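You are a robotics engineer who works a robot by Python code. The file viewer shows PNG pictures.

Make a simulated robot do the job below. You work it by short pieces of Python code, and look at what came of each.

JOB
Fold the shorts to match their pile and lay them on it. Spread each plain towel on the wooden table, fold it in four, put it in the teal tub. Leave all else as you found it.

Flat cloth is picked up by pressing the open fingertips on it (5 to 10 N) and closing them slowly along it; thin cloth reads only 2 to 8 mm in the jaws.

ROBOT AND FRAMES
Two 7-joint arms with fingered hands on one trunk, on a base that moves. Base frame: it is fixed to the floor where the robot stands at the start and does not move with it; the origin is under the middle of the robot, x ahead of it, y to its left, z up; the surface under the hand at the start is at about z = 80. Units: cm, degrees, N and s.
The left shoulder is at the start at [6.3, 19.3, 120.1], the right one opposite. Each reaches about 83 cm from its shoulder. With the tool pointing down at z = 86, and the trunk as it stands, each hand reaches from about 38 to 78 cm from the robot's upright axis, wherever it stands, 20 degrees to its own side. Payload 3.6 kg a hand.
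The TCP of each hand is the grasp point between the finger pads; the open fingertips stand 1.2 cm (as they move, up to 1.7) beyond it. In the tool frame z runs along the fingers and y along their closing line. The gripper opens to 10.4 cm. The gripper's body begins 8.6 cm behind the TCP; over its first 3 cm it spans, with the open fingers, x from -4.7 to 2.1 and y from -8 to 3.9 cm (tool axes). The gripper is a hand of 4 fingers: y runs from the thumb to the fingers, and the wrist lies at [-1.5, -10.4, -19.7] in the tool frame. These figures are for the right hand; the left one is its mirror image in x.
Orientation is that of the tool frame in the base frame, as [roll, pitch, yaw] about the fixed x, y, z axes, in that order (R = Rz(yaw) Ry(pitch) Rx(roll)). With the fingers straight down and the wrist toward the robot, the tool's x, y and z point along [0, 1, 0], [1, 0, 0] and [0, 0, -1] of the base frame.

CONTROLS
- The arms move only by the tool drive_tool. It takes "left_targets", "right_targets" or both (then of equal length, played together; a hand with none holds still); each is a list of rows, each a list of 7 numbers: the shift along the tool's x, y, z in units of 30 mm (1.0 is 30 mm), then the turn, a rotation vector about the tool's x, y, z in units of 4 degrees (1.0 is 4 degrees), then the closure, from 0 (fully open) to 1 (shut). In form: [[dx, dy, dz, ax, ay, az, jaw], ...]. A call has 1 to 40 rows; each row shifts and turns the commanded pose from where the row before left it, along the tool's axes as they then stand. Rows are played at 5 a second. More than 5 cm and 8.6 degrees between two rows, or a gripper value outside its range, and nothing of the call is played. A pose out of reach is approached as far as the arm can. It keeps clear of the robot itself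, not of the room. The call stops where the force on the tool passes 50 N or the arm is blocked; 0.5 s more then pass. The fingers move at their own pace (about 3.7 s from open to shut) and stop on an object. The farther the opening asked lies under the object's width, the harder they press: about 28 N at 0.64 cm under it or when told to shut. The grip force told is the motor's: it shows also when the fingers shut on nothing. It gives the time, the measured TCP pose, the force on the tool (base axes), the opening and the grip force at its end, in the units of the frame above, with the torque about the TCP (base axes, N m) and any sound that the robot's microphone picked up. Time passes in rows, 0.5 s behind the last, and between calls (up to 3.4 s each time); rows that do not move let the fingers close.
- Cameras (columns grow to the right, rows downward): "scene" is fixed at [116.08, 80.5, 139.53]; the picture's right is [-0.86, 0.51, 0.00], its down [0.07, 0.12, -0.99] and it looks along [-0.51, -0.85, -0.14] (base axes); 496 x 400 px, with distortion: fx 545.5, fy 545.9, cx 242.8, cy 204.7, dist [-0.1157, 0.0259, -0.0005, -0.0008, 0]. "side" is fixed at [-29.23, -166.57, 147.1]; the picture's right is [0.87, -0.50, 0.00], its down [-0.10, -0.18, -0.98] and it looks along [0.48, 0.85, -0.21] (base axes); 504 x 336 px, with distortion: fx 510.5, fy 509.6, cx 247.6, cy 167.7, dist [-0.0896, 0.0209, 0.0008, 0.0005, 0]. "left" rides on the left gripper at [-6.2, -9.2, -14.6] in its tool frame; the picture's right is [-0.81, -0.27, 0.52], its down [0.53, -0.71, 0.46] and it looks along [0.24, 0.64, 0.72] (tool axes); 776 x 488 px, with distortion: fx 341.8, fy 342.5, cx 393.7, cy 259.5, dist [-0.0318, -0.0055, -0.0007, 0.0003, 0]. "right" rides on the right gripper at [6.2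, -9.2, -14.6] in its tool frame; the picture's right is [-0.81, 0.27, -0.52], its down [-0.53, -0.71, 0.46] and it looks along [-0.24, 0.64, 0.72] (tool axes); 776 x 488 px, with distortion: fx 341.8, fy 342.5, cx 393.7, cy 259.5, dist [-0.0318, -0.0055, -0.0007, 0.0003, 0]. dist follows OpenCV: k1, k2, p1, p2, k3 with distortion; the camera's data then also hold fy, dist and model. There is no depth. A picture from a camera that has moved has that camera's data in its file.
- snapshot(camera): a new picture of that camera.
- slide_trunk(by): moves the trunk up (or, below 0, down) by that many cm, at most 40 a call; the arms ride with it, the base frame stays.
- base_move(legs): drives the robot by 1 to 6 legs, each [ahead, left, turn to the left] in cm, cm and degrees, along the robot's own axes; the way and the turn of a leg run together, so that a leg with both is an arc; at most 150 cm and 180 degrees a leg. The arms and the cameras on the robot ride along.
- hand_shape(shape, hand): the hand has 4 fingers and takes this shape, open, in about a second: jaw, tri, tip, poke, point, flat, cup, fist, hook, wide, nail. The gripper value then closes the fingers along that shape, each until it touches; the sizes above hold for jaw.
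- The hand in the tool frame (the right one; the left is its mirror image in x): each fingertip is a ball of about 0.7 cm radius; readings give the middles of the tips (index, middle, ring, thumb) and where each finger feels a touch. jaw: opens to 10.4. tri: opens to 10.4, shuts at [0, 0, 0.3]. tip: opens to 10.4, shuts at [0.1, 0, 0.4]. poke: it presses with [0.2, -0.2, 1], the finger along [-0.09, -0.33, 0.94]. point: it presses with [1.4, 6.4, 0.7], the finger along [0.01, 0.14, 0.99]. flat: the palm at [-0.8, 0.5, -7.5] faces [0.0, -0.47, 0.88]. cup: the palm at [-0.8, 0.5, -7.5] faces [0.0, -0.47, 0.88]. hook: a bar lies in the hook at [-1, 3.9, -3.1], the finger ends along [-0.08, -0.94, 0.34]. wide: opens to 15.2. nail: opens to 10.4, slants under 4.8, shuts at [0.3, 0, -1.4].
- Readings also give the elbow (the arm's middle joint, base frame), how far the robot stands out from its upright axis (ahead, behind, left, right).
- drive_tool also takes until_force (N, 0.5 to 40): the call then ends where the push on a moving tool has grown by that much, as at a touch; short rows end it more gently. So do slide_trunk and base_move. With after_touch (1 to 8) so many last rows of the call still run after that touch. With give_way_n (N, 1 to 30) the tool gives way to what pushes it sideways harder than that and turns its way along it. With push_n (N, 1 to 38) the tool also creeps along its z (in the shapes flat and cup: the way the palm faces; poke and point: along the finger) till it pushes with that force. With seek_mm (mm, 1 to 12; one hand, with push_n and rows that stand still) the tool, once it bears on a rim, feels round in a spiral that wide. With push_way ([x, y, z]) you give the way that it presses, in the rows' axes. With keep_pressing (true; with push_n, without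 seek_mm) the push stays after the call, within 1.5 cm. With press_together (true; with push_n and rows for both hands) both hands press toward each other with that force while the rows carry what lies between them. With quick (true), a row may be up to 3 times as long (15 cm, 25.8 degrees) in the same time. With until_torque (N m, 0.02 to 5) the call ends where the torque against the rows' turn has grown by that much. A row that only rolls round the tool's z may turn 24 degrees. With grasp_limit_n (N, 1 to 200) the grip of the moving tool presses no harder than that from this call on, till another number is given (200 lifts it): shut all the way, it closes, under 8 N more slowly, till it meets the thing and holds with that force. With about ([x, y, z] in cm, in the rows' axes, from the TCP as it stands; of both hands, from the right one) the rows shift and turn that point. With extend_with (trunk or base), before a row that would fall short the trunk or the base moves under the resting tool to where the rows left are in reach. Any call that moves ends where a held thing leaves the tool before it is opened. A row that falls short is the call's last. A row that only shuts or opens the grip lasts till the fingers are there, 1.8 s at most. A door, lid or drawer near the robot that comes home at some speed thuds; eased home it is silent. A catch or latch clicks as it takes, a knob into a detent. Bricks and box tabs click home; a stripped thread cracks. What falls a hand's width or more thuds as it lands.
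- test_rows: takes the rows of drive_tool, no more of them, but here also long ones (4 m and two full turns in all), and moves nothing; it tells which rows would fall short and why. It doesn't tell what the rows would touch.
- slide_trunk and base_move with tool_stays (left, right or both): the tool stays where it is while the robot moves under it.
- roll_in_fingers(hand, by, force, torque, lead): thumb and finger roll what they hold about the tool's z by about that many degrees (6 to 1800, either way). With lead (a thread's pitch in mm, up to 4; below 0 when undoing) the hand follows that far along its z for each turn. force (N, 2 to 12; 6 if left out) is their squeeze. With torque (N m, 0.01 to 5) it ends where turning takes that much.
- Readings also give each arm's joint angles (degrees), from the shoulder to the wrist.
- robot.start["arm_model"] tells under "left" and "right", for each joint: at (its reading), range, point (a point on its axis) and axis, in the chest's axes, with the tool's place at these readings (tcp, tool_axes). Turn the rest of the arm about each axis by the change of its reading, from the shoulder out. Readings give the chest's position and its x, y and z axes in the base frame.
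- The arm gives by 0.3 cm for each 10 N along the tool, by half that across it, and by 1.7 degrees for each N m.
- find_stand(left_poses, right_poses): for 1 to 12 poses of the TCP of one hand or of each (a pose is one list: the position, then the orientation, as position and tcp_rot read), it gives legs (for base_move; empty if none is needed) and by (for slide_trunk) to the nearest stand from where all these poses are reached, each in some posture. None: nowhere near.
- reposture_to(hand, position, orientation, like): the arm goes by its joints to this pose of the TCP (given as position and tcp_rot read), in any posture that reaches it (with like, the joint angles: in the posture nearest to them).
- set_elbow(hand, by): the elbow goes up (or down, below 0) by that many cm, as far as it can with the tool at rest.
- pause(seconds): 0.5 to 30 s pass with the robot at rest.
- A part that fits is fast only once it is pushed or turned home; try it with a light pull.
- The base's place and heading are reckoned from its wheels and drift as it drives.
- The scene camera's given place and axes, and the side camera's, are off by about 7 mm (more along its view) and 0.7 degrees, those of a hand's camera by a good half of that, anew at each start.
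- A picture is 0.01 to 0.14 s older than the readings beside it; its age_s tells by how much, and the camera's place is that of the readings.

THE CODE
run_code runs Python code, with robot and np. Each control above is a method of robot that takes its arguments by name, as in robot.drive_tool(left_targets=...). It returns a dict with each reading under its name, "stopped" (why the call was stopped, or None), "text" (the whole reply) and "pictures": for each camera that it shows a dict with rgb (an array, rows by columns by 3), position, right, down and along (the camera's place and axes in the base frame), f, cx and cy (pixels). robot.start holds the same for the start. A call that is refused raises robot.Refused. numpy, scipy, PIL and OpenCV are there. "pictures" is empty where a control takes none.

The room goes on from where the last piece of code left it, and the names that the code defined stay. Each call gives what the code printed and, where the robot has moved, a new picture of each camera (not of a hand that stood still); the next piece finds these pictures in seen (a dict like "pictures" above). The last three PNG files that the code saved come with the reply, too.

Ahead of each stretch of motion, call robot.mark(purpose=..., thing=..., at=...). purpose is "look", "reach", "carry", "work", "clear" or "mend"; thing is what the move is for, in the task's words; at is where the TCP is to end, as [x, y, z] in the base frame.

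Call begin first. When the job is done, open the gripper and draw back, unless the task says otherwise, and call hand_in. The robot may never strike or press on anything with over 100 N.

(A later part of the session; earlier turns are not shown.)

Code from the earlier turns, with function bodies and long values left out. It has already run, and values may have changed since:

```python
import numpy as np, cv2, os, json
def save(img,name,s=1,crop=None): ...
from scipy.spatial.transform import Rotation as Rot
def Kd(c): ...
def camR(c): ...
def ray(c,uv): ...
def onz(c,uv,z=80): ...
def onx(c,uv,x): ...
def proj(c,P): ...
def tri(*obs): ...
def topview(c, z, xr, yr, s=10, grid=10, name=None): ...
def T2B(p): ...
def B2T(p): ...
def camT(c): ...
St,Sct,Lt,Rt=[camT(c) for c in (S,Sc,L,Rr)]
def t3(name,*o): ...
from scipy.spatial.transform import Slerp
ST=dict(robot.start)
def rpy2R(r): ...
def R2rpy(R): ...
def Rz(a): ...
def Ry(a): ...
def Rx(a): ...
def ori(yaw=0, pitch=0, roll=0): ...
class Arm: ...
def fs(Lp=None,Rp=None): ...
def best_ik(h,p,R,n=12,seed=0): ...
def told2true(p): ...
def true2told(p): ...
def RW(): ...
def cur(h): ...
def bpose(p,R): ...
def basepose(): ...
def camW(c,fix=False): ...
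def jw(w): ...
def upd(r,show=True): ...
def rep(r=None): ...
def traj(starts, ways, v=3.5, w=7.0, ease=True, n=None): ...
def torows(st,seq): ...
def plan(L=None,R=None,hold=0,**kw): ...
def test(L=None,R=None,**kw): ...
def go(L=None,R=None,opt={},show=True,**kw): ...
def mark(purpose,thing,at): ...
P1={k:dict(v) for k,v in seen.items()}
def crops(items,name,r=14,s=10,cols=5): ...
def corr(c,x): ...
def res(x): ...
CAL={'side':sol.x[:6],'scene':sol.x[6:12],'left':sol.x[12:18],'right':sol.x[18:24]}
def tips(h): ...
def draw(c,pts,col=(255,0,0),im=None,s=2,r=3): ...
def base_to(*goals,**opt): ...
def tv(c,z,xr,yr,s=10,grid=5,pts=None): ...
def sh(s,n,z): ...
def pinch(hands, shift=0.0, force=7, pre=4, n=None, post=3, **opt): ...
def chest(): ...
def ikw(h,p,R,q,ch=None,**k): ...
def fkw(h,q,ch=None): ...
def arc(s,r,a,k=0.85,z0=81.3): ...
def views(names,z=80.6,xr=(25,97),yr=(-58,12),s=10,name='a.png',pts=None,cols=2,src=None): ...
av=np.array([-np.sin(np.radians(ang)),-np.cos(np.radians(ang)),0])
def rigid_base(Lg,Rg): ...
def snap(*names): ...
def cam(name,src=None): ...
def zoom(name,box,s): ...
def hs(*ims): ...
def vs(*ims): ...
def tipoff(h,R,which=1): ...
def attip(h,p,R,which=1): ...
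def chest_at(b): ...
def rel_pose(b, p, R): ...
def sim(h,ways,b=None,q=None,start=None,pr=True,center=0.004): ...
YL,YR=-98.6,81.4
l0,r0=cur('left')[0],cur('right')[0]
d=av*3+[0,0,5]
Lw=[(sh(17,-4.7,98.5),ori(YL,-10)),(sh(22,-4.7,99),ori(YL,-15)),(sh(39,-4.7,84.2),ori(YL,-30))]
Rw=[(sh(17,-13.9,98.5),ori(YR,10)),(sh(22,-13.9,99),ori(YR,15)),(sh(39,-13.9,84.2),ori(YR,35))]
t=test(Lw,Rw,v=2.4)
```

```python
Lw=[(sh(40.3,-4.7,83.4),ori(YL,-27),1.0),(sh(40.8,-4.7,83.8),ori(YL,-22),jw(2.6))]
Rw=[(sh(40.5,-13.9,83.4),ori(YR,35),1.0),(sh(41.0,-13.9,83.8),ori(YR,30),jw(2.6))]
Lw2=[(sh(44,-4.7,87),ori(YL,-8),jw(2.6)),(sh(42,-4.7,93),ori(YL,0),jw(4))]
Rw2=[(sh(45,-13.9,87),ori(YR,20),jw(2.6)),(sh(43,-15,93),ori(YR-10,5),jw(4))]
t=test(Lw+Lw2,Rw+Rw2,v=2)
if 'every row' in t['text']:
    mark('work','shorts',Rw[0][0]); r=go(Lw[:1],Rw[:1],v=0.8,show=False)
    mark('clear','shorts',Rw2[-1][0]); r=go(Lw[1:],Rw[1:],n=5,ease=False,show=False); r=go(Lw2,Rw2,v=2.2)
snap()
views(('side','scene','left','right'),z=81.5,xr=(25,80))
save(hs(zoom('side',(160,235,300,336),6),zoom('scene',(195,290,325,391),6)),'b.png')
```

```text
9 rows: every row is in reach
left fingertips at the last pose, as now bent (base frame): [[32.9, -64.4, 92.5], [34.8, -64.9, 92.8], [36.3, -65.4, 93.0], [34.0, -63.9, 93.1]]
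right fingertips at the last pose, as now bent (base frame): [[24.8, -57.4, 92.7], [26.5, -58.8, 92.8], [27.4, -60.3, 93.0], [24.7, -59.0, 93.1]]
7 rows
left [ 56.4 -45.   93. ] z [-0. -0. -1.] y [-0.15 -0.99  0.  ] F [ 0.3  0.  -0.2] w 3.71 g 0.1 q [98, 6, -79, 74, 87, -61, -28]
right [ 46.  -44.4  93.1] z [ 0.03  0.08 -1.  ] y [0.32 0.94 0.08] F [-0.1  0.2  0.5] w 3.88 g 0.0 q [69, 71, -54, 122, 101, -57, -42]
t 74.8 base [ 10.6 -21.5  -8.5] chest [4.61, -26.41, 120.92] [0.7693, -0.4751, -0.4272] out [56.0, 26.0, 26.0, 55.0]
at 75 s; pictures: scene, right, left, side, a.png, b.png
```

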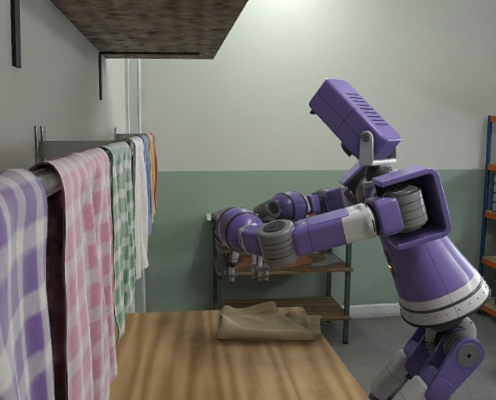

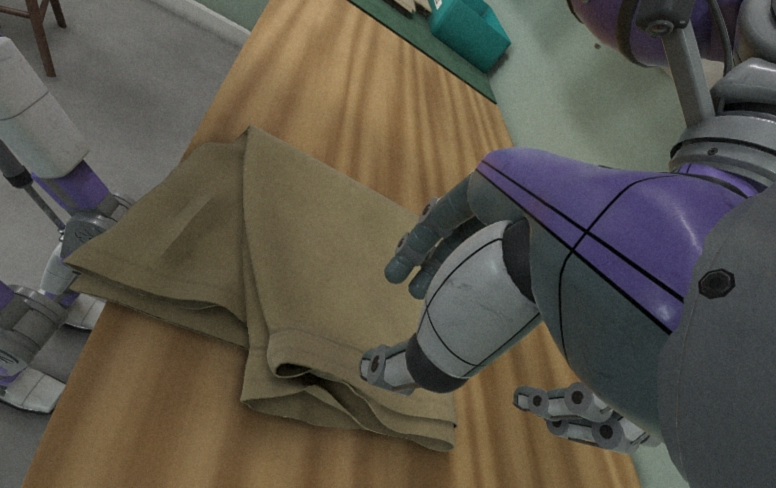

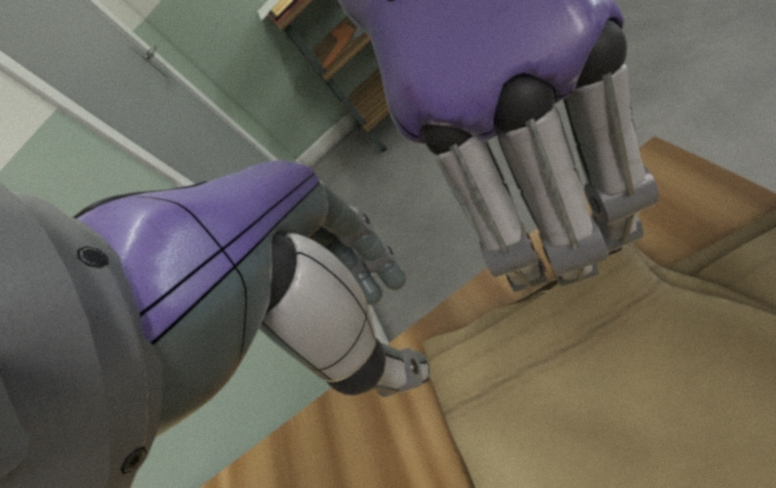

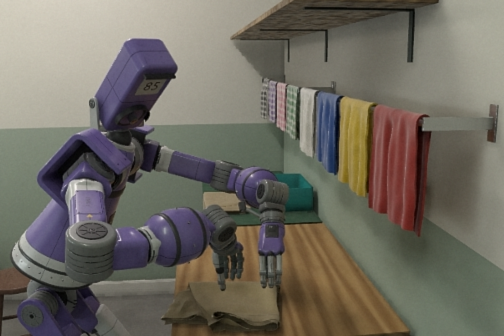

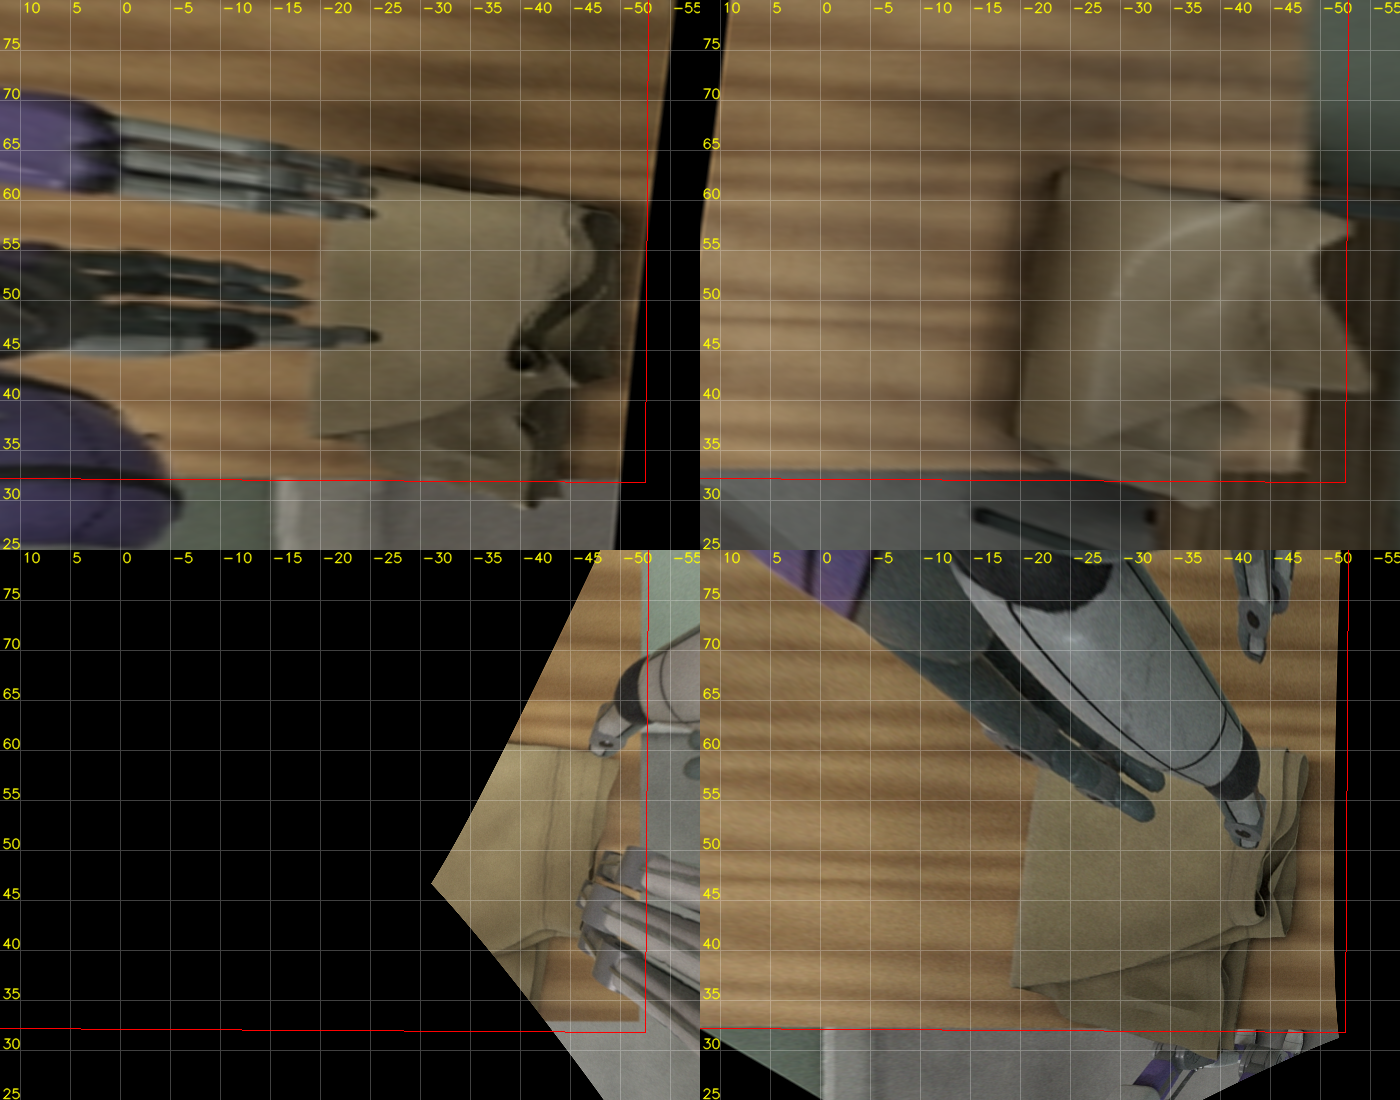

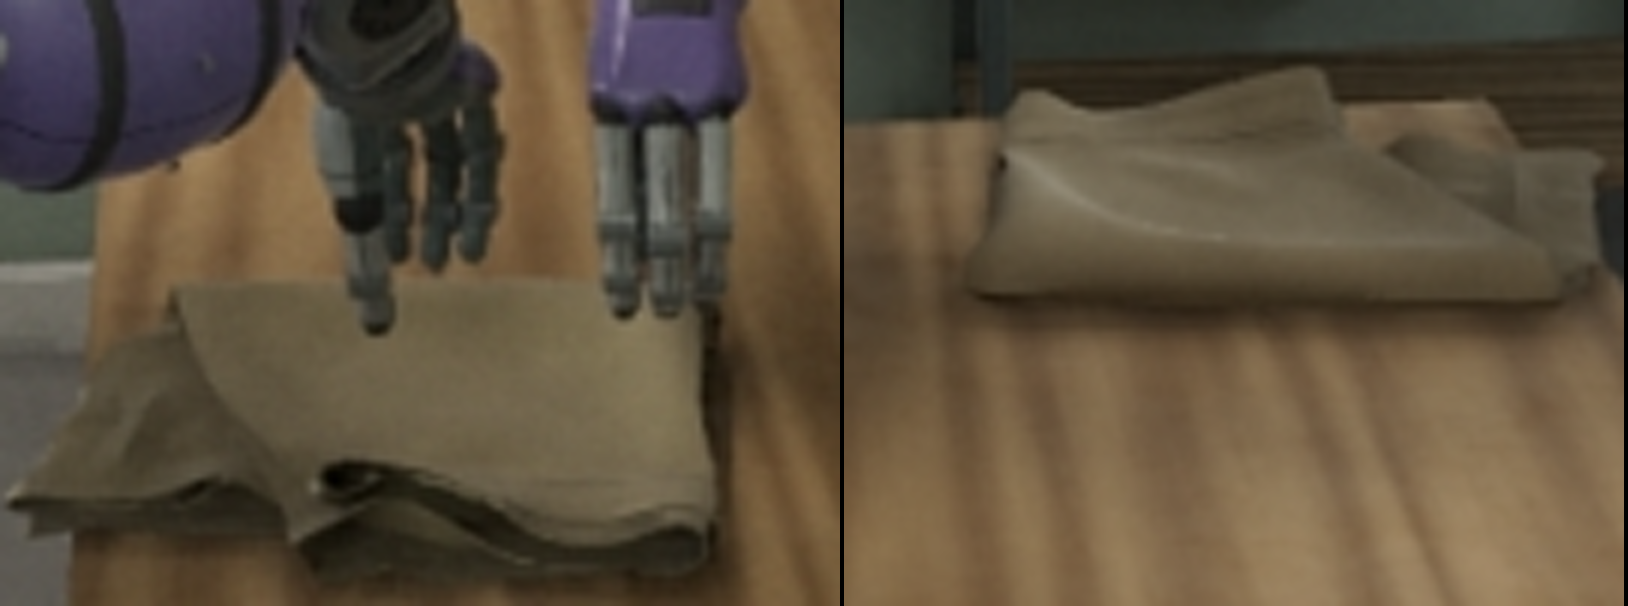

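```python
B3=(13.5,15,-45)
RL3,RR3=ori(-105,10),ori(-92,10)
gL,gR=sh(22.3,-5.2,82.6),sh(22.3,-22.3,82.6)
tL=rel_pose(B3,gL+[0,1.5,8],RL3); tR=rel_pose(B3,gR+[0,1.5,8],RR3)
l0,r0=cur('left'),cur('right')
Lw=[((l0[0]+tL[0])/2+[3,3,1],ori(-85,5)),(tL[0],tL[1],jw(6))]
Rw=[((r0[0]+tR[0])/2+[-2,-3,1],ori(10,5)),(tR[0],tR[1],jw(6))]
print(tL[0],tR[0]); sim('left',Lw); sim('right',Rw)
t=test(Lw,Rw,v=4,w=8)
if 'every row' in t['text']:
    mark('reach','shorts',gR+[0,1.5,8]); r=go(Lw,Rw,v=4,w=8)
    if not r['stopped']: r=base_to((6,-4,-28),B3)
snap()
views(('side','scene','left','right'),z=81.5,xr=(25,80))
```

```text
[ 70.20288334 -25.89806443  90.6       ] [ 55.09049106 -33.89966426  90.6       ]
  left [ 66. -32.  93.] q [95, 24, -72, 76, 92, -58, -34] err 0.0 elbow [ 49.   2. 111.]
  left [ 70. -26.  91.] q [89, 35, -70, 81, 86, -46, -25] err 0.0 elbow [ 46.   8. 109.]
  right [ 49. -42.  93.] q [64, 63, -55, 142, 33, -73, 54] err 0.0 elbow [ 21. -70. 108.]
  right [ 55. -34.  91.] q [110, 14, -107, 110, 51, -114, 143] err 0.0 elbow [ 43. -51. 116.]
18 rows: every row is in reach
left fingertips at the last pose, as now bent (base frame): [[53.7, -54.3, 90.7], [55.4, -54.3, 90.7], [57.0, -54.3, 91.1], [54.5, -49.0, 89.9]]
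right fingertips at the last pose, as now bent (base frame): [[38.4, -55.4, 90.7], [36.7, -55.8, 90.7], [35.1, -56.1, 91.1], [36.7, -50.2, 89.8]]
18 rows
left [ 70.3 -26.   90.7] z [ 0.07 -0.16 -0.98] y [ 0.35 -0.92  0.17] F [ 0.1  0.1 -0.2] w 6.04 g 0.1 q [90, 35, -71, 80, 88, -46, -26]
right [ 55.1 -33.9  90.6] z [ 0.1  -0.14 -0.98] y [ 0.56 -0.81  0.18] F [ 0.3 -0.1  0.2] w 6.05 g 0.0 q [108, 14, -105, 110, 50, -115, 142]
t 79.1 base [ 10.6 -21.5  -8.5] chest [4.62, -26.43, 120.85] [0.7688, -0.4748, -0.4284] out [66.0, 26.0, 42.0, 30.0]
left [ 58.8 -25.   90.6] z [-0.04 -0.17 -0.98] y [-0.26 -0.95  0.17] F [ 0.2 -0.   0. ] w 6.04 g 0.0 q [90, 35, -71, 80, 88, -46, -26]
right [ 41.8 -22.5  90.6] z [-0.   -0.18 -0.98] y [-0.02 -0.98  0.18] F [0.6 0.1 0.1] w 6.05 g 0.1 q [108, 15, -105, 111, 50, -115, 142]
t 82.8 base [ 12.5  13.7 -44.4] chest [18.75, 3.47, 120.85] [0.341, -0.8368, -0.4283] out [66.0, 26.0, 42.0, 30.0]
at 83 s; pictures: scene, right, left, side, a.png
```

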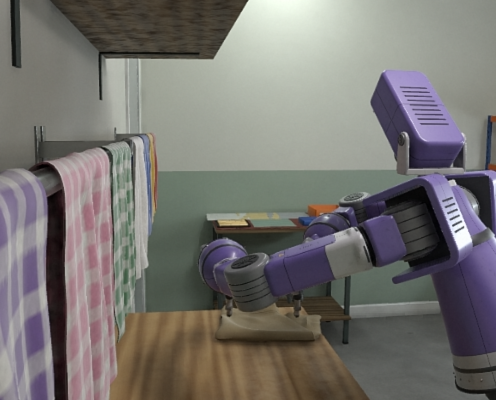

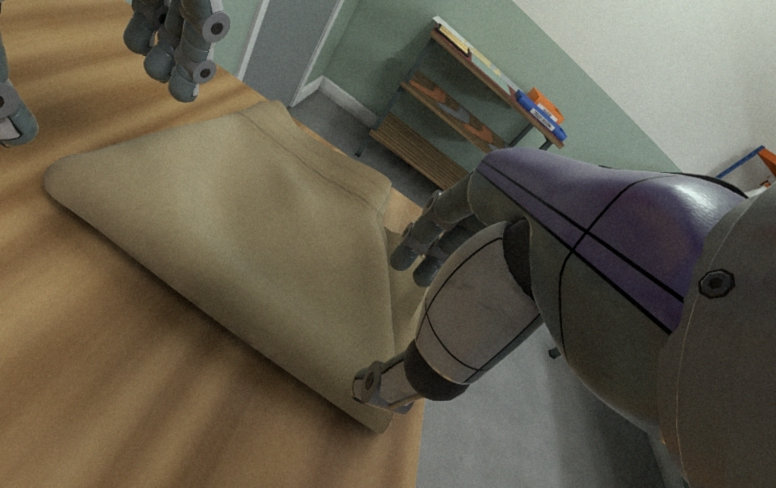

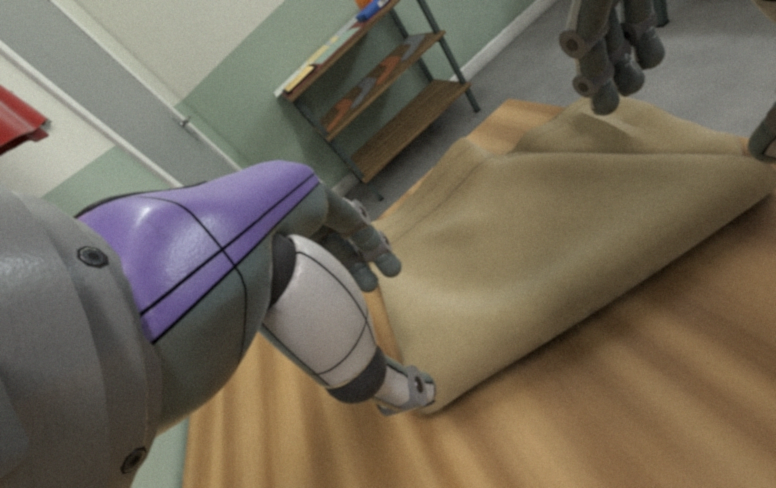

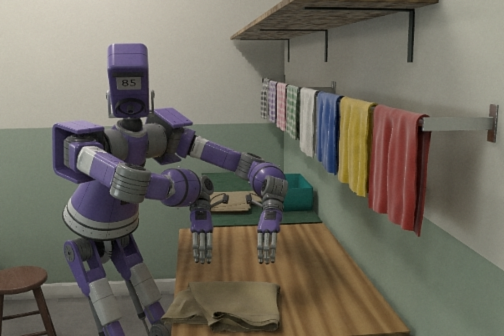

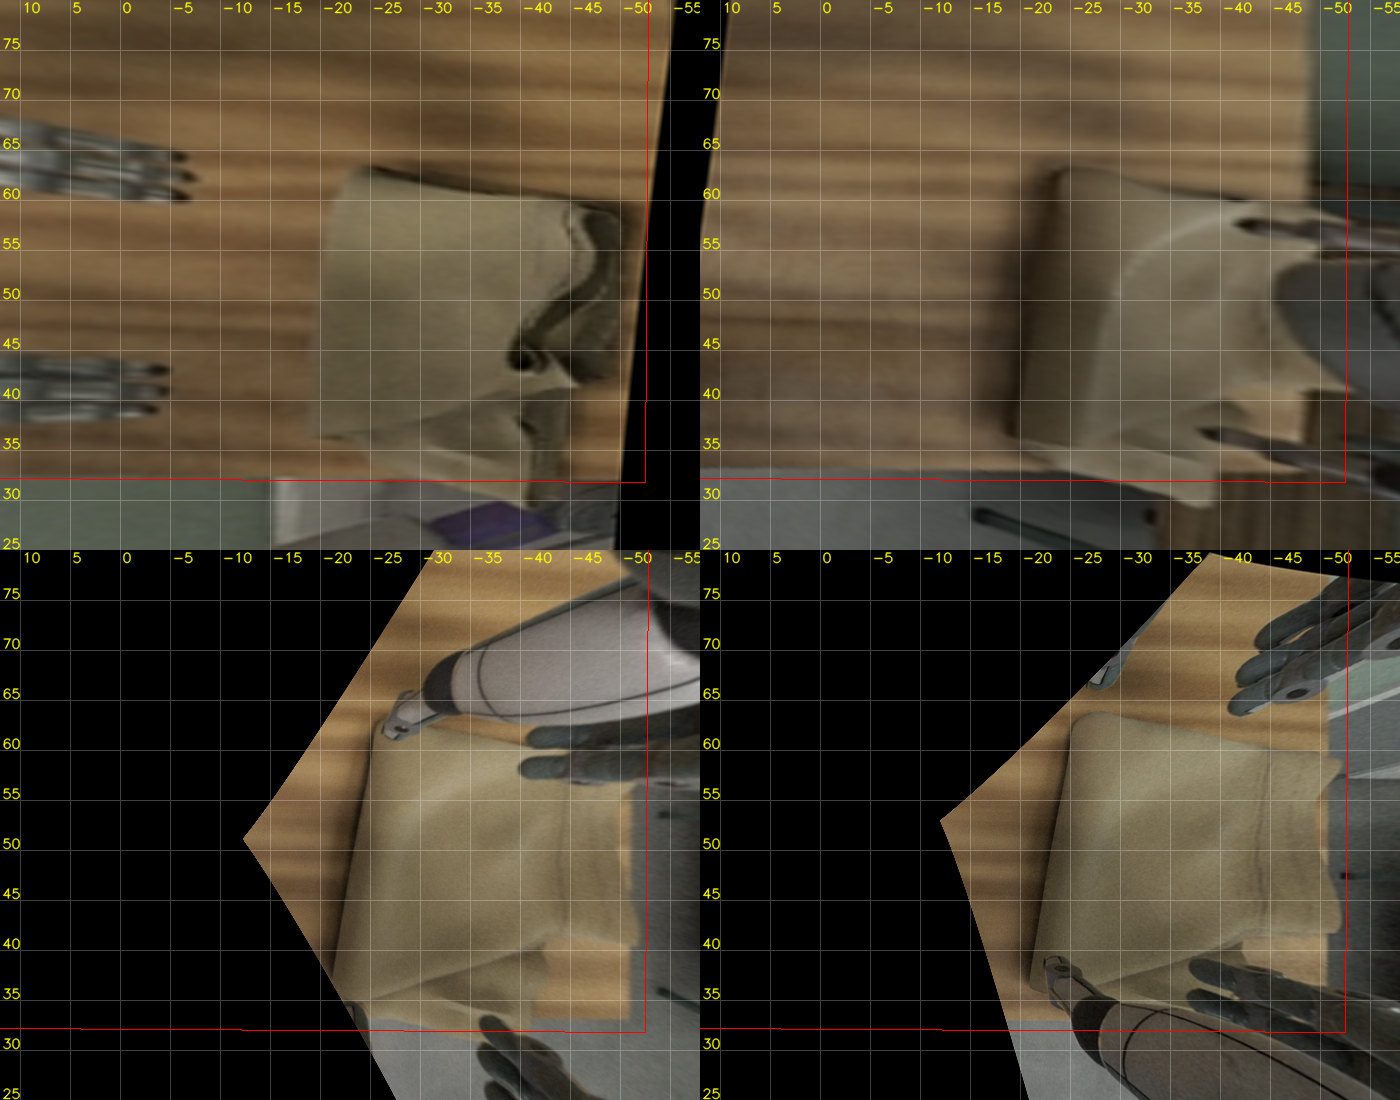

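```python
RL3,RR3=ori(-105,9),ori(-87,9)
gL,gR=sh(23.8,-5.2,83.0),sh(23.6,-21.6,83.0)
Lw=[(gL,RL3)];Rw=[(gR,RR3)]
up=lambda p,ds,dz:p+av*ds+[0,0,dz]
Lw2=[(up(gL,3,-0.8),),(up(gL,12,12),ori(-105,20)),(up(gL,14,27),ori(-105,35))]
Rw2=[(up(gR,3,-0.8),),(up(gR,12,12),ori(-87,20)),(up(gR,14,27),ori(-87,35))]
sim('left',Lw+Lw2); sim('right',Rw+Rw2)
t=test(Lw+Lw2,Rw+Rw2,v=3)
```

```text
left [ 59. -27.  83.] q [85, 27, -72, 67, 89, -41, -36] err 0.0 elbow [ 57.  13. 106.]
  left [ 58. -30.  82.] q [86, 20, -72, 57, 90, -42, -40] err 0.0 elbow [ 55.  10. 106.]
  left [ 57. -39.  95.] q [95, 11, -65, 49, 95, -43, -42] err 0.0 elbow [ 54.   4. 110.]
  left [ 57. -41. 110.] q [101, 14, -57, 57, 98, -42, -38] err 0.0 elbow [ 56.   5. 114.]
  right [ 42. -24.  83.] q [103, 15, -113, 103, 41, -103, 139] err 0.0 elbow [ 21. -29. 112.]
  right [ 42. -27.  82.] q [103, 19, -114, 102, 39, -99, 137] err 0.0 elbow [ 19. -30. 113.]
  right [ 41. -36.  95.] q [118, 29, -112, 110, 39, -104, 127] err 0.0 elbow [ 15. -34. 120.]
  right [ 40. -38. 110.] q [135, 29, -112, 116, 41, -114, 120] err 0.0 elbow [ 14. -33. 129.]
16 rows: every row is in reach
left fingertips at the last pose, as now bent (base frame): [[33.3, -62.0, 111.8], [34.6, -63.0, 111.8], [36.0, -63.8, 112.1], [37.6, -57.5, 107.5]]
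right fingertips at the last pose, as now bent (base frame): [[21.4, -54.2, 111.8], [19.7, -53.6, 111.8], [18.3, -52.9, 112.2], [23.0, -48.2, 107.6]]
at 83 s; pictures: scene, side
```

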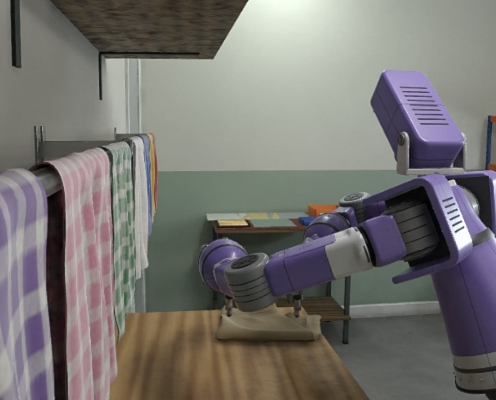

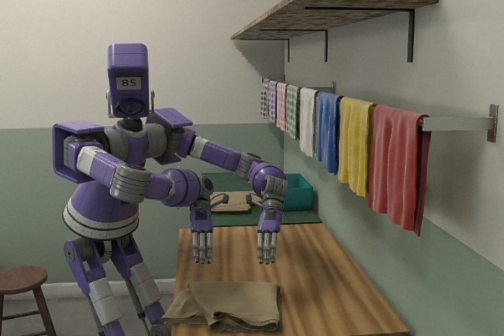

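```python
RL3,RR3=ori(-105,7),ori(-87,7)
gL,gR=sh(23.6,-5.2,82.5),sh(23.4,-21.6,82.5)
mark('reach','shorts',gR)
r=go([(gL,RL3)],[(gR,RR3)],v=2.2)
if not r['stopped']:
    r=pinch(('left','right'),shift=3.0,force=7,pre=5)
snap()
save(hs(zoom('side',(160,235,300,336),6),zoom('scene',(195,290,325,391),6)),'b.png')
print(ST['left_fingertips'],ST['right_fingertips'])
```

```text
6 rows
left [ 58.6 -26.8  82.5] z [-0.03 -0.11 -0.99] y [-0.26 -0.96  0.12] F [ 0.2  0.1 -0.2] w 6.04 g 0.1 q [85, 26, -73, 66, 88, -43, -35]
right [ 42.4 -24.2  82.5] z [ 0.01 -0.12 -0.99] y [ 0.05 -0.99  0.12] F [-0.2 -0.2  0.1] w 6.05 g 0.1 q [107, 14, -117, 103, 46, -98, 142]
t 84.7 base [ 12.5  13.6 -44.4] chest [18.63, 3.42, 120.86] [0.342, -0.8366, -0.428] out [67.0, 26.0, 38.0, 30.0]
left [ 57.8 -29.8  81.9] z [-0.03 -0.12 -0.99] y [-0.26 -0.96  0.13] F [1.  1.5 7.3] w 1.28 g 28.3 q [86, 19, -71, 57, 88, -43, -38]
right [ 42.7 -27.1  81.8] z [ 0.01 -0.12 -0.99] y [ 0.05 -0.99  0.12] F [1.8 1.9 6.1] w 1.41 g 28.3 q [107, 17, -117, 100, 43, -94, 138]
t 89.2 base [ 12.5  13.6 -44.4] chest [18.63, 3.54, 120.87] [0.342, -0.837, -0.4272] out [68.0, 26.0, 34.0, 32.0]
[[-0.67, 1.32, 0.31], [1.05, 1.28, 0.24], [2.87, 1.25, 0.08], [-0.23, -0.55, 0.03]] [[0.42, 1.42, 0.27], [-1.08, 1.32, 0.31], [-2.73, 1.11, 0.14], [0.24, -0.51, -0.02]]
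at 89 s; pictures: scene, right, left, side, b.png
```

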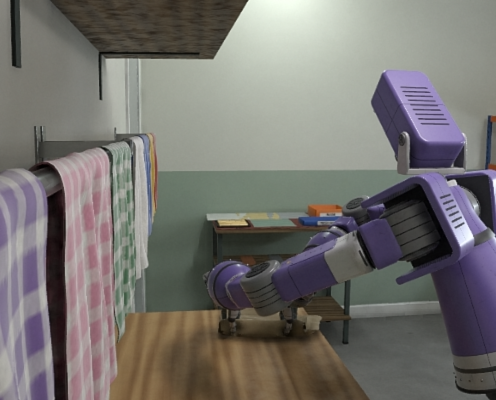

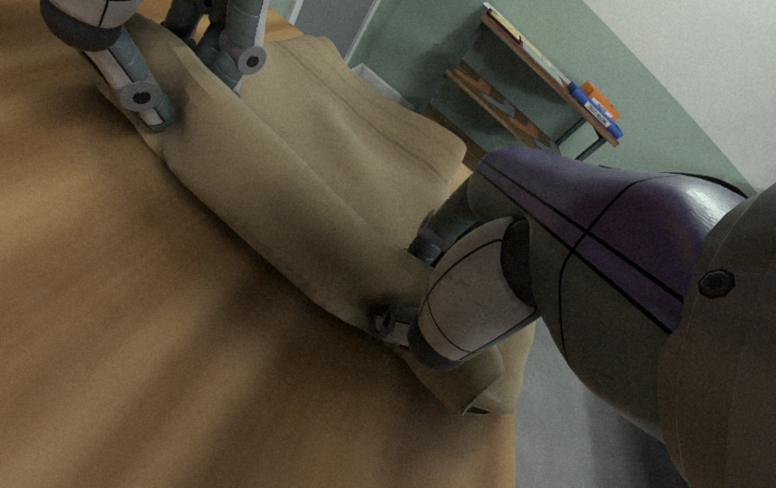

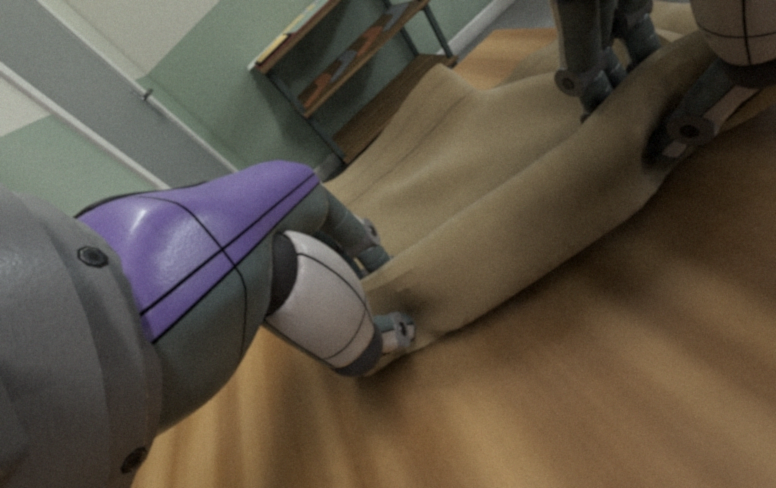

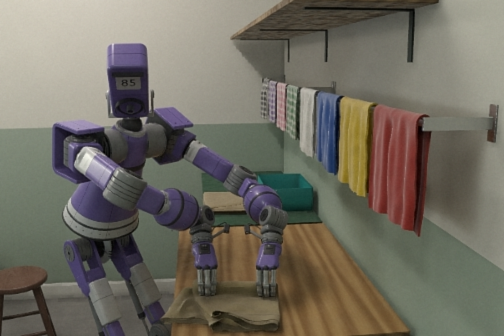

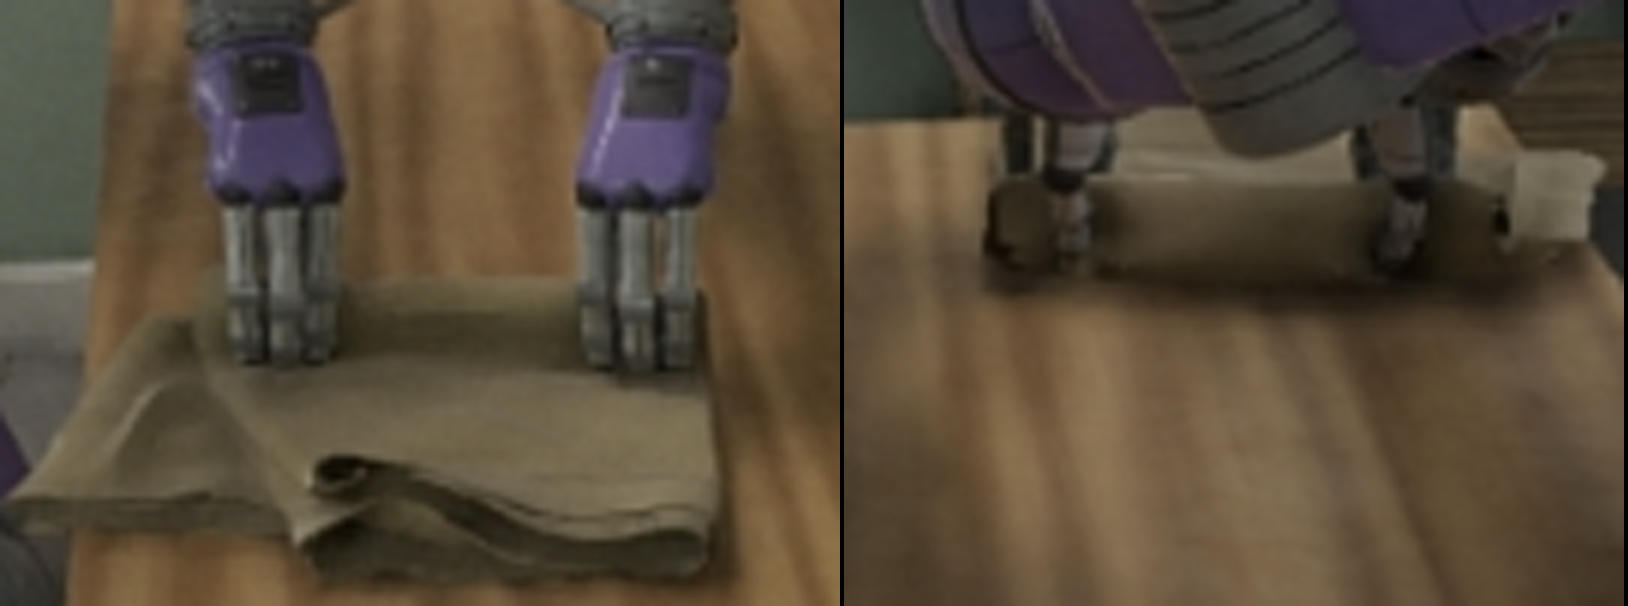

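```python
l0,r0=cur('left')[0],cur('right')[0]
Lw=[(up(l0,5,10),ori(-105,12)),(up(l0,9,28),ori(-105,25))]
Rw=[(up(r0,5,10),ori(-87,12)),(up(r0,9,28),ori(-87,25))]
t=test(Lw,Rw,v=2.4)
if 'every row' in t['text']:
    mark('carry','shorts',Rw[-1][0]); r=go(Lw,Rw,v=2.4)
snap()
save(hs(zoom('side',(160,170,300,336),5),zoom('scene',(195,190,335,356),5)),'b.png')
```

```text
14 rows: every row is in reach
left fingertips at the last pose, as now bent (base frame): [[35.2, -58.6, 109.7], [36.6, -59.7, 109.7], [38.1, -60.6, 109.8], [36.7, -57.4, 109.2]]
right fingertips at the last pose, as now bent (base frame): [[23.6, -51.0, 109.8], [22.3, -50.4, 109.8], [20.8, -49.7, 109.9], [24.1, -49.2, 109.3]]
14 rows
left [ 56.5 -38.9 109.4] z [-0.11 -0.4  -0.91] y [-0.24 -0.88  0.42] F [ 0.1  0.3 -1.6] w 0.9 g 28.1 q [106, 14, -61, 58, 94, -50, -29]
right [ 41.4 -36.2 109.5] z [ 0.02 -0.42 -0.91] y [ 0.05 -0.91  0.42] F [ 0.3  0.1 -0.9] w 0.75 g 28.3 q [143, 26, -116, 113, 57, -104, 123]
t 92.6 base [ 12.5  13.6 -44.4] chest [18.64, 3.37, 120.81] [0.3418, -0.8361, -0.4291] out [73.0, 26.0, 32.0, 37.0]
at 93 s; pictures: scene, right, left, side, b.png
```

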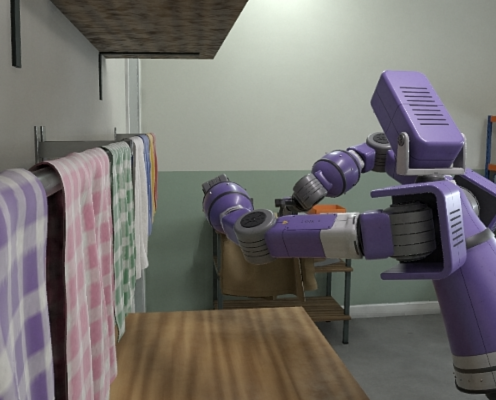

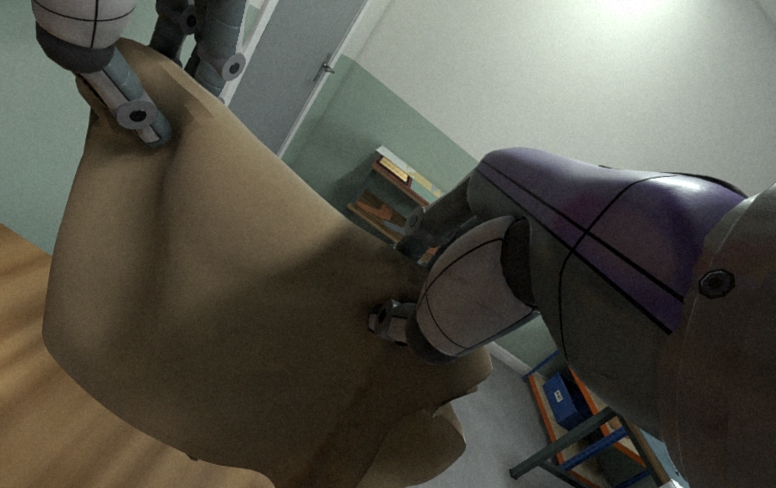

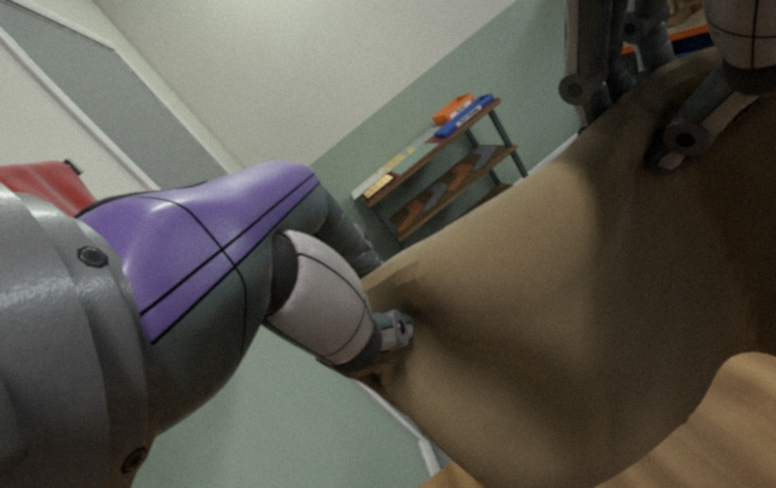

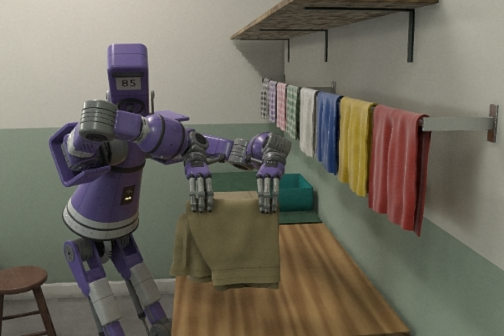

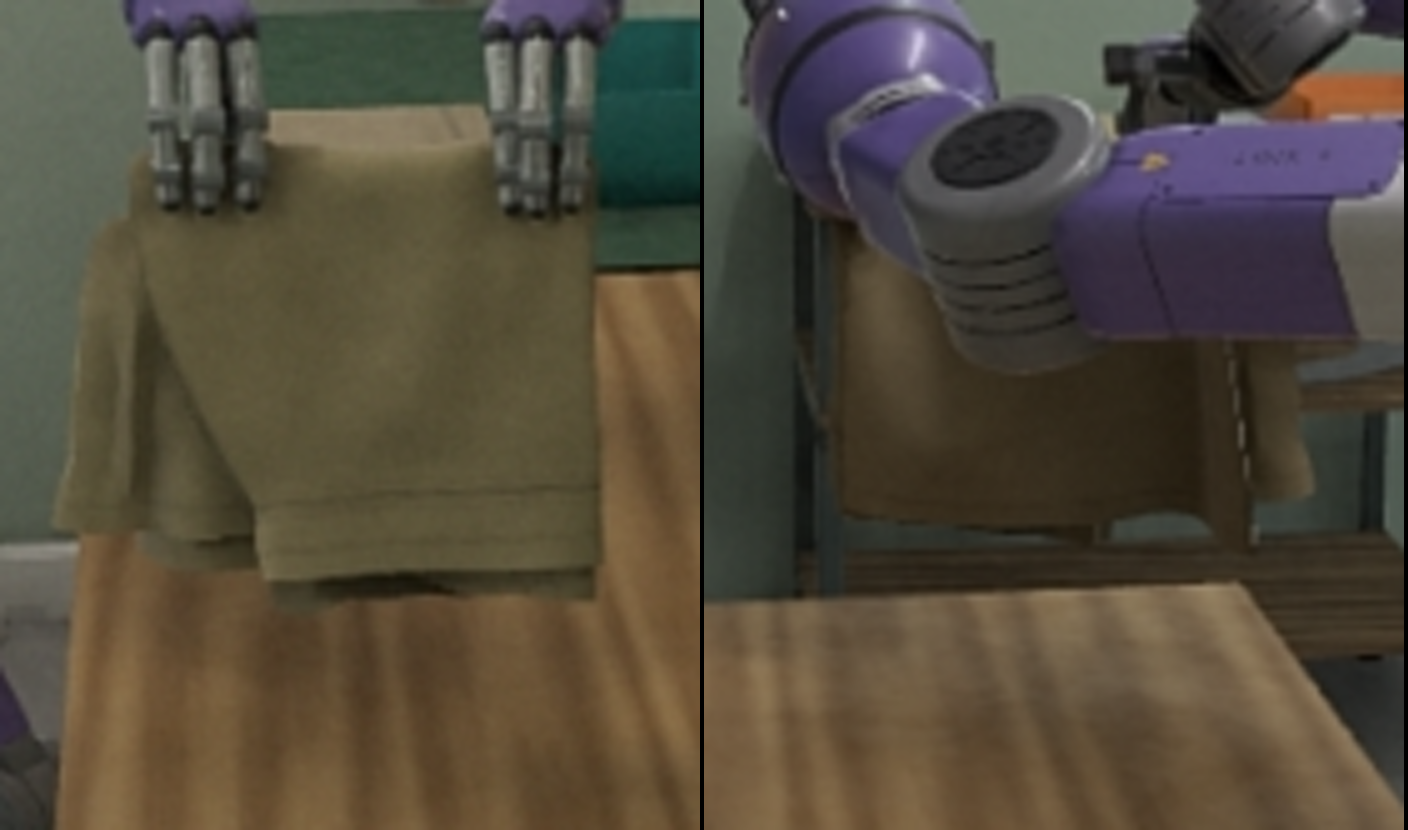

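```python
def ony(c,uv,y):
    o,v=ray(c,uv); return o+v*(y-o[1])/v[1]
cs=cam('side')
for n,(x,y),v in [('waist L',(597,598),-40.5),('waist R',(275,605),-38.5),('waist outer',(430,570),-40),('top',(380,140),-36.5),('hem out',(55,528),-35),('hem low',(160,568),-35),('top R',(130,160),-35),('top L',(595,160),-38.5)]:
    print(n,ony(cs,(160+x/5-.5,170+y/5-.5),v).round(1))
S0=corr(St,CAL['side']); R00=corr(Rt,CAL['right']); L00=corr(Lt,CAL['left']); L01=corr(camT(P1['left']),CAL['left'])
f=lambda p:(190+p[0]/10-.5,160+p[1]/10-.5); g=lambda p:(p[0]/6-.5,p[1]/6-.5)
for n,a,b in [('waistL',(667,310),(472,155)),('waistR',(720,418),(707,472)),('creaseR',(160,488),(32,757)),('hem1',(610,482),(667,672)),('hem2',(585,497),(658,720))]:
    print(n,tri((S0,f(a)),(R00,g(b))))
print('creaseL',tri((S0,f((140,322))),(L00,(230+398/5-.5,370+170/5-.5))))
print('tub',tri((S0,f((680,148))),(R00,g((472,0)))), onz(S0,f((1100,138)),91.1))
save(np.hstack([tv(R00,83,(36,98),(45,105),10),tv(S0,83,(36,98),(45,105),10)]),'a.png')
```

```text
waist L [ 60.5 -40.5  88. ]
waist R [ 43.5 -38.5  87.6]
waist outer [ 51.7 -40.   89.9]
top [ 49.5 -36.5 112.6]
hem out [ 31.9 -35.   91. ]
hem low [ 37.4 -35.   88.4]
top R [ 36.5 -35.  111.5]
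top L [ 60.5 -38.5 111.7]
waistL (array([70.6, 86.1, 82.6]), [0.05, 0.05])
waistR (array([70.7, 66.9, 82.2]), [0.01, 0.01])
creaseR (array([44.1, 57.7, 82.3]), [0.1, 0.1])
hem1 (array([64.2, 56.8, 82.1]), [0.08, 0.08])
hem2 (array([62.8, 54.6, 82.1]), [0.1, 0.1])
creaseL (array([43.8, 84.5, 83.1]), [0.02, 0.02])
tub (array([70.6, 83.7, 91.4]), [0.4, 0.4]) [92.89510057 85.6400445  91.1       ]
at 93 s; pictures: a.png
```

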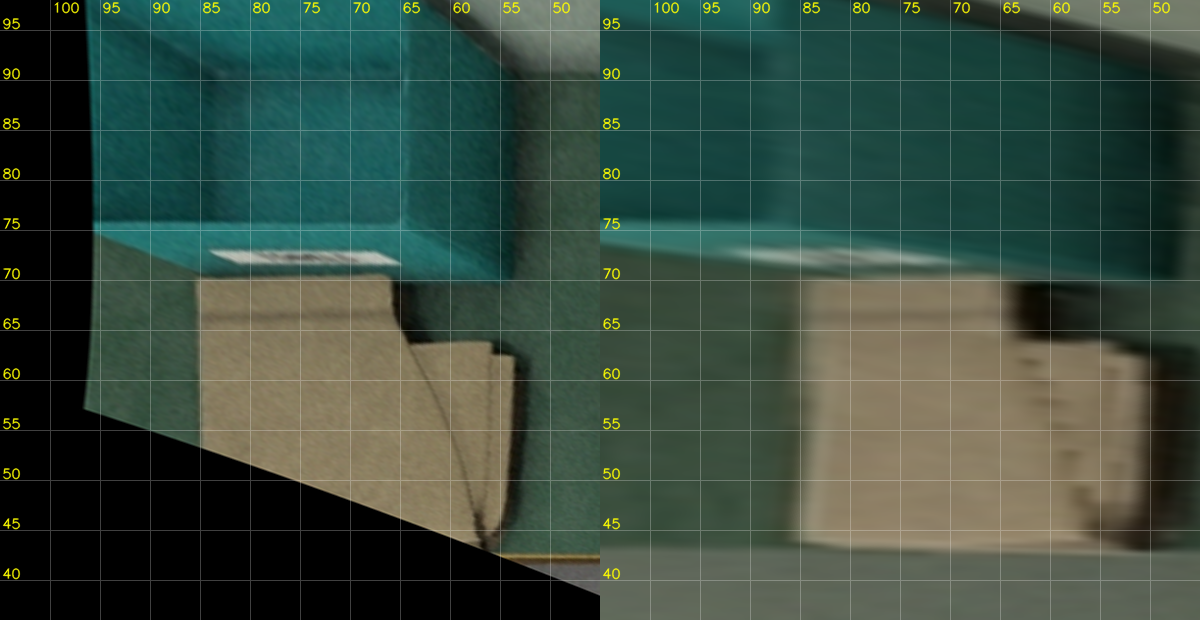

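```python
fl=sorted(os.listdir('pics')); print(len(fl),fl[-12:])
for z in (30,45,60,70): print(z,onz(cs,(20,277),z).round(0),onz(cs,(48,277),z).round(0))
print(onz(cs,(100,283),0).round(0), onz(cs,(170,292),0).round(0))
save(zoom('side',(0,240,180,336),6),'a.png')
```

```text
336 ['169_left.json', '169_left.png', '170_right.json', '170_right.png', '171_left.json', '171_left.png', '171_right.json', '171_right.png', '171_scene.json', '171_scene.png', '171_side.json', '171_side.png']
30 [-60. 110.  30.] [-44. 109.  30.]
45 [-47.  75.  45.] [-33.  74.  45.]
60 [-35.  40.  60.] [-23.  39.  60.]
70 [-26.  16.  70.] [-16.  16.  70.]
[-26. 165.   0.] [ 22. 147.   0.]
at 93 s; pictures: a.png
```

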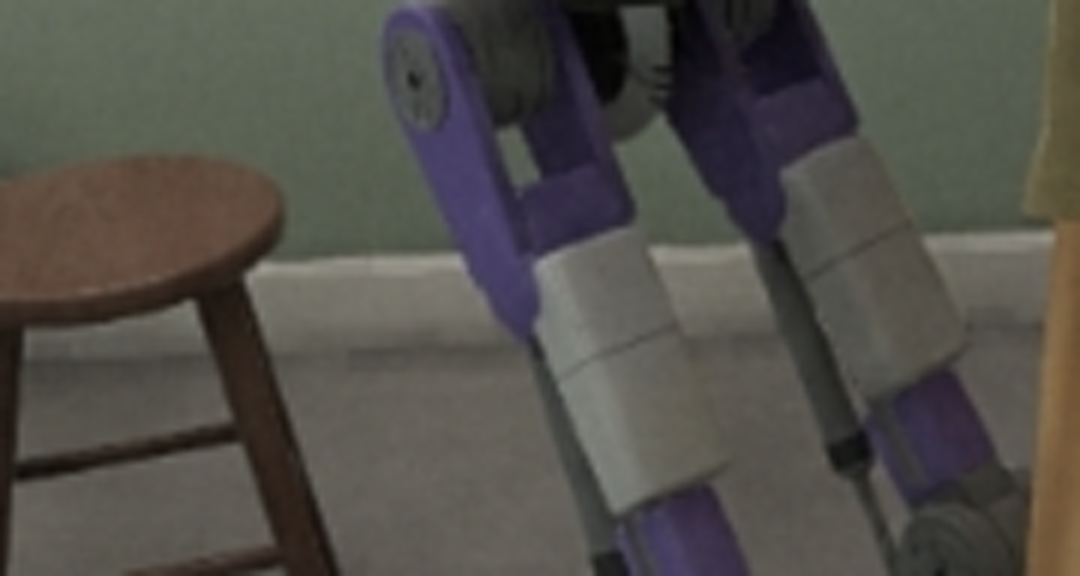

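```python
for f_ in fl:
    if f_.endswith('right.json'):
        j=json.load(open('pics/'+f_)); p=B2T(j['position'])
        if np.linalg.norm(p-[46,-8.6,103.5])<2.5:
            c={k:(np.array(v) if isinstance(v,list) else v) for k,v in j.items()}; c=corr(camT(c),CAL['right'])
            print(f_,p.round(1),onz(c,(38,107),0).round(0),onz(c,(73,48),0).round(0)); break
```

```text
117_right.json [ 45.9  -8.6 103.6] [-30.  67.  -0.] [-40.  96.   0.]
at 93 s; pictures: none, as the robot has not moved
```

```python
B4=(6,73.6,0)
l0,r0=cur('left'),cur('right'); d=l0[0]-r0[0]; sep=np.linalg.norm(d[:2]); rot=90-np.degrees(np.arctan2(d[1],d[0])); print(sep,rot)
RL4,RR4=Rz(rot)@l0[1],Rz(rot)@r0[1]
tL=rel_pose(B4,(62,73.6+sep/2,109.5),RL4); tR=rel_pose(B4,(62,73.6-sep/2,109.5),RR4)
def pair(l0,r0,tL,tR,n=4):
    m0=(l0[0]+r0[0])/2; m1=(tL[0]+tR[0])/2; d0=l0[0]-r0[0]; d1=tL[0]-tR[0]
    a=np.degrees(np.arctan2(d1[1],d1[0])-np.arctan2(d0[1],d0[0])); a=(a+180)%360-180
    Lw=[];Rw=[]
    for t in np.linspace(0,1,n+1)[1:]:
        dd=Rz(a*t)@d0*(1-t)+Rz(a*(t-1))@d1*t; m=m0+(m1-m0)*t
        f=lambda A,B:Slerp([0,1],Rot.from_matrix(np.array([A,B])))(t).as_matrix()
        Lw.append((m+dd/2,f(l0[1],tL[1]))); Rw.append((m-dd/2,f(r0[1],tR[1])))
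    return Lw,Rw
Lw,Rw=pair(l0,r0,tL,tR)
t=test(Lw,Rw,v=2.8,w=6)
if 'every row' in t['text']:
    mark('carry','shorts',(62,66,109.5)); r=go(Lw,Rw,v=2.8,w=6)
    if not r['stopped']: r=base_to((4,38,-20),B4)
snap()
views(('left','right'),z=82.4,xr=(36,98),yr=(35,105),pts=[(70.6,86.1),(70.7,66.9),(44.1,57.7),(64.2,56.8),(62.8,54.6),(43.8,84.5)])
```

```text
15.379369297861345 100.12842178176362
11 rows: every row is in reach
left fingertips at the last pose, as now bent (base frame): [[45.6, -42.6, 109.8], [46.7, -42.1, 109.7], [48.2, -41.2, 109.8], [45.1, -40.8, 109.2]]
right fingertips at the last pose, as now bent (base frame): [[32.8, -47.5, 109.7], [31.1, -48.7, 109.7], [29.4, -49.5, 109.9], [31.2, -46.4, 109.2]]
11 rows
left [ 57.8 -20.1 109.5] z [ 0.27 -0.32 -0.91] y [ 0.59 -0.69  0.42] F [ 0.1 -0.1 -1.6] w 0.87 g 27.6 q [101, 41, -68, 124, 29, -86, 69]
right [ 47.1 -31.1 109.5] z [ 0.35 -0.23 -0.91] y [ 0.78 -0.47  0.42] F [ 0.1 -0.2 -1. ] w 0.71 g 27.9 q [146, 43, -120, 124, 37, -56, 93]
t 97.3 base [ 12.5  13.6 -44.4] chest [18.63, 3.4, 120.86] [0.342, -0.8365, -0.4282] out [60.0, 26.0, 45.0, 46.0]
left [ 61.6  80.7 109.5] z [ 0.42 -0.03 -0.91] y [ 0.91 -0.07  0.42] F [ 0.  -0.1 -1.5] w 0.85 g 27.5 q [101, 41, -68, 124, 29, -87, 69]
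right [ 61.6  65.4 109.5] z [ 0.41  0.09 -0.91] y [0.88 0.22 0.42] F [ 0.5 -0.4 -1.2] w 0.59 g 27.8 q [146, 43, -120, 124, 37, -55, 93]
t 102.9 base [ 5.9 72.9  0.1] chest [38.11, 63.08, 120.86] [0.8306, -0.3561, -0.4282] out [60.0, 26.0, 45.0, 46.0]
at 103 s; pictures: scene, right, left, side, a.png
```

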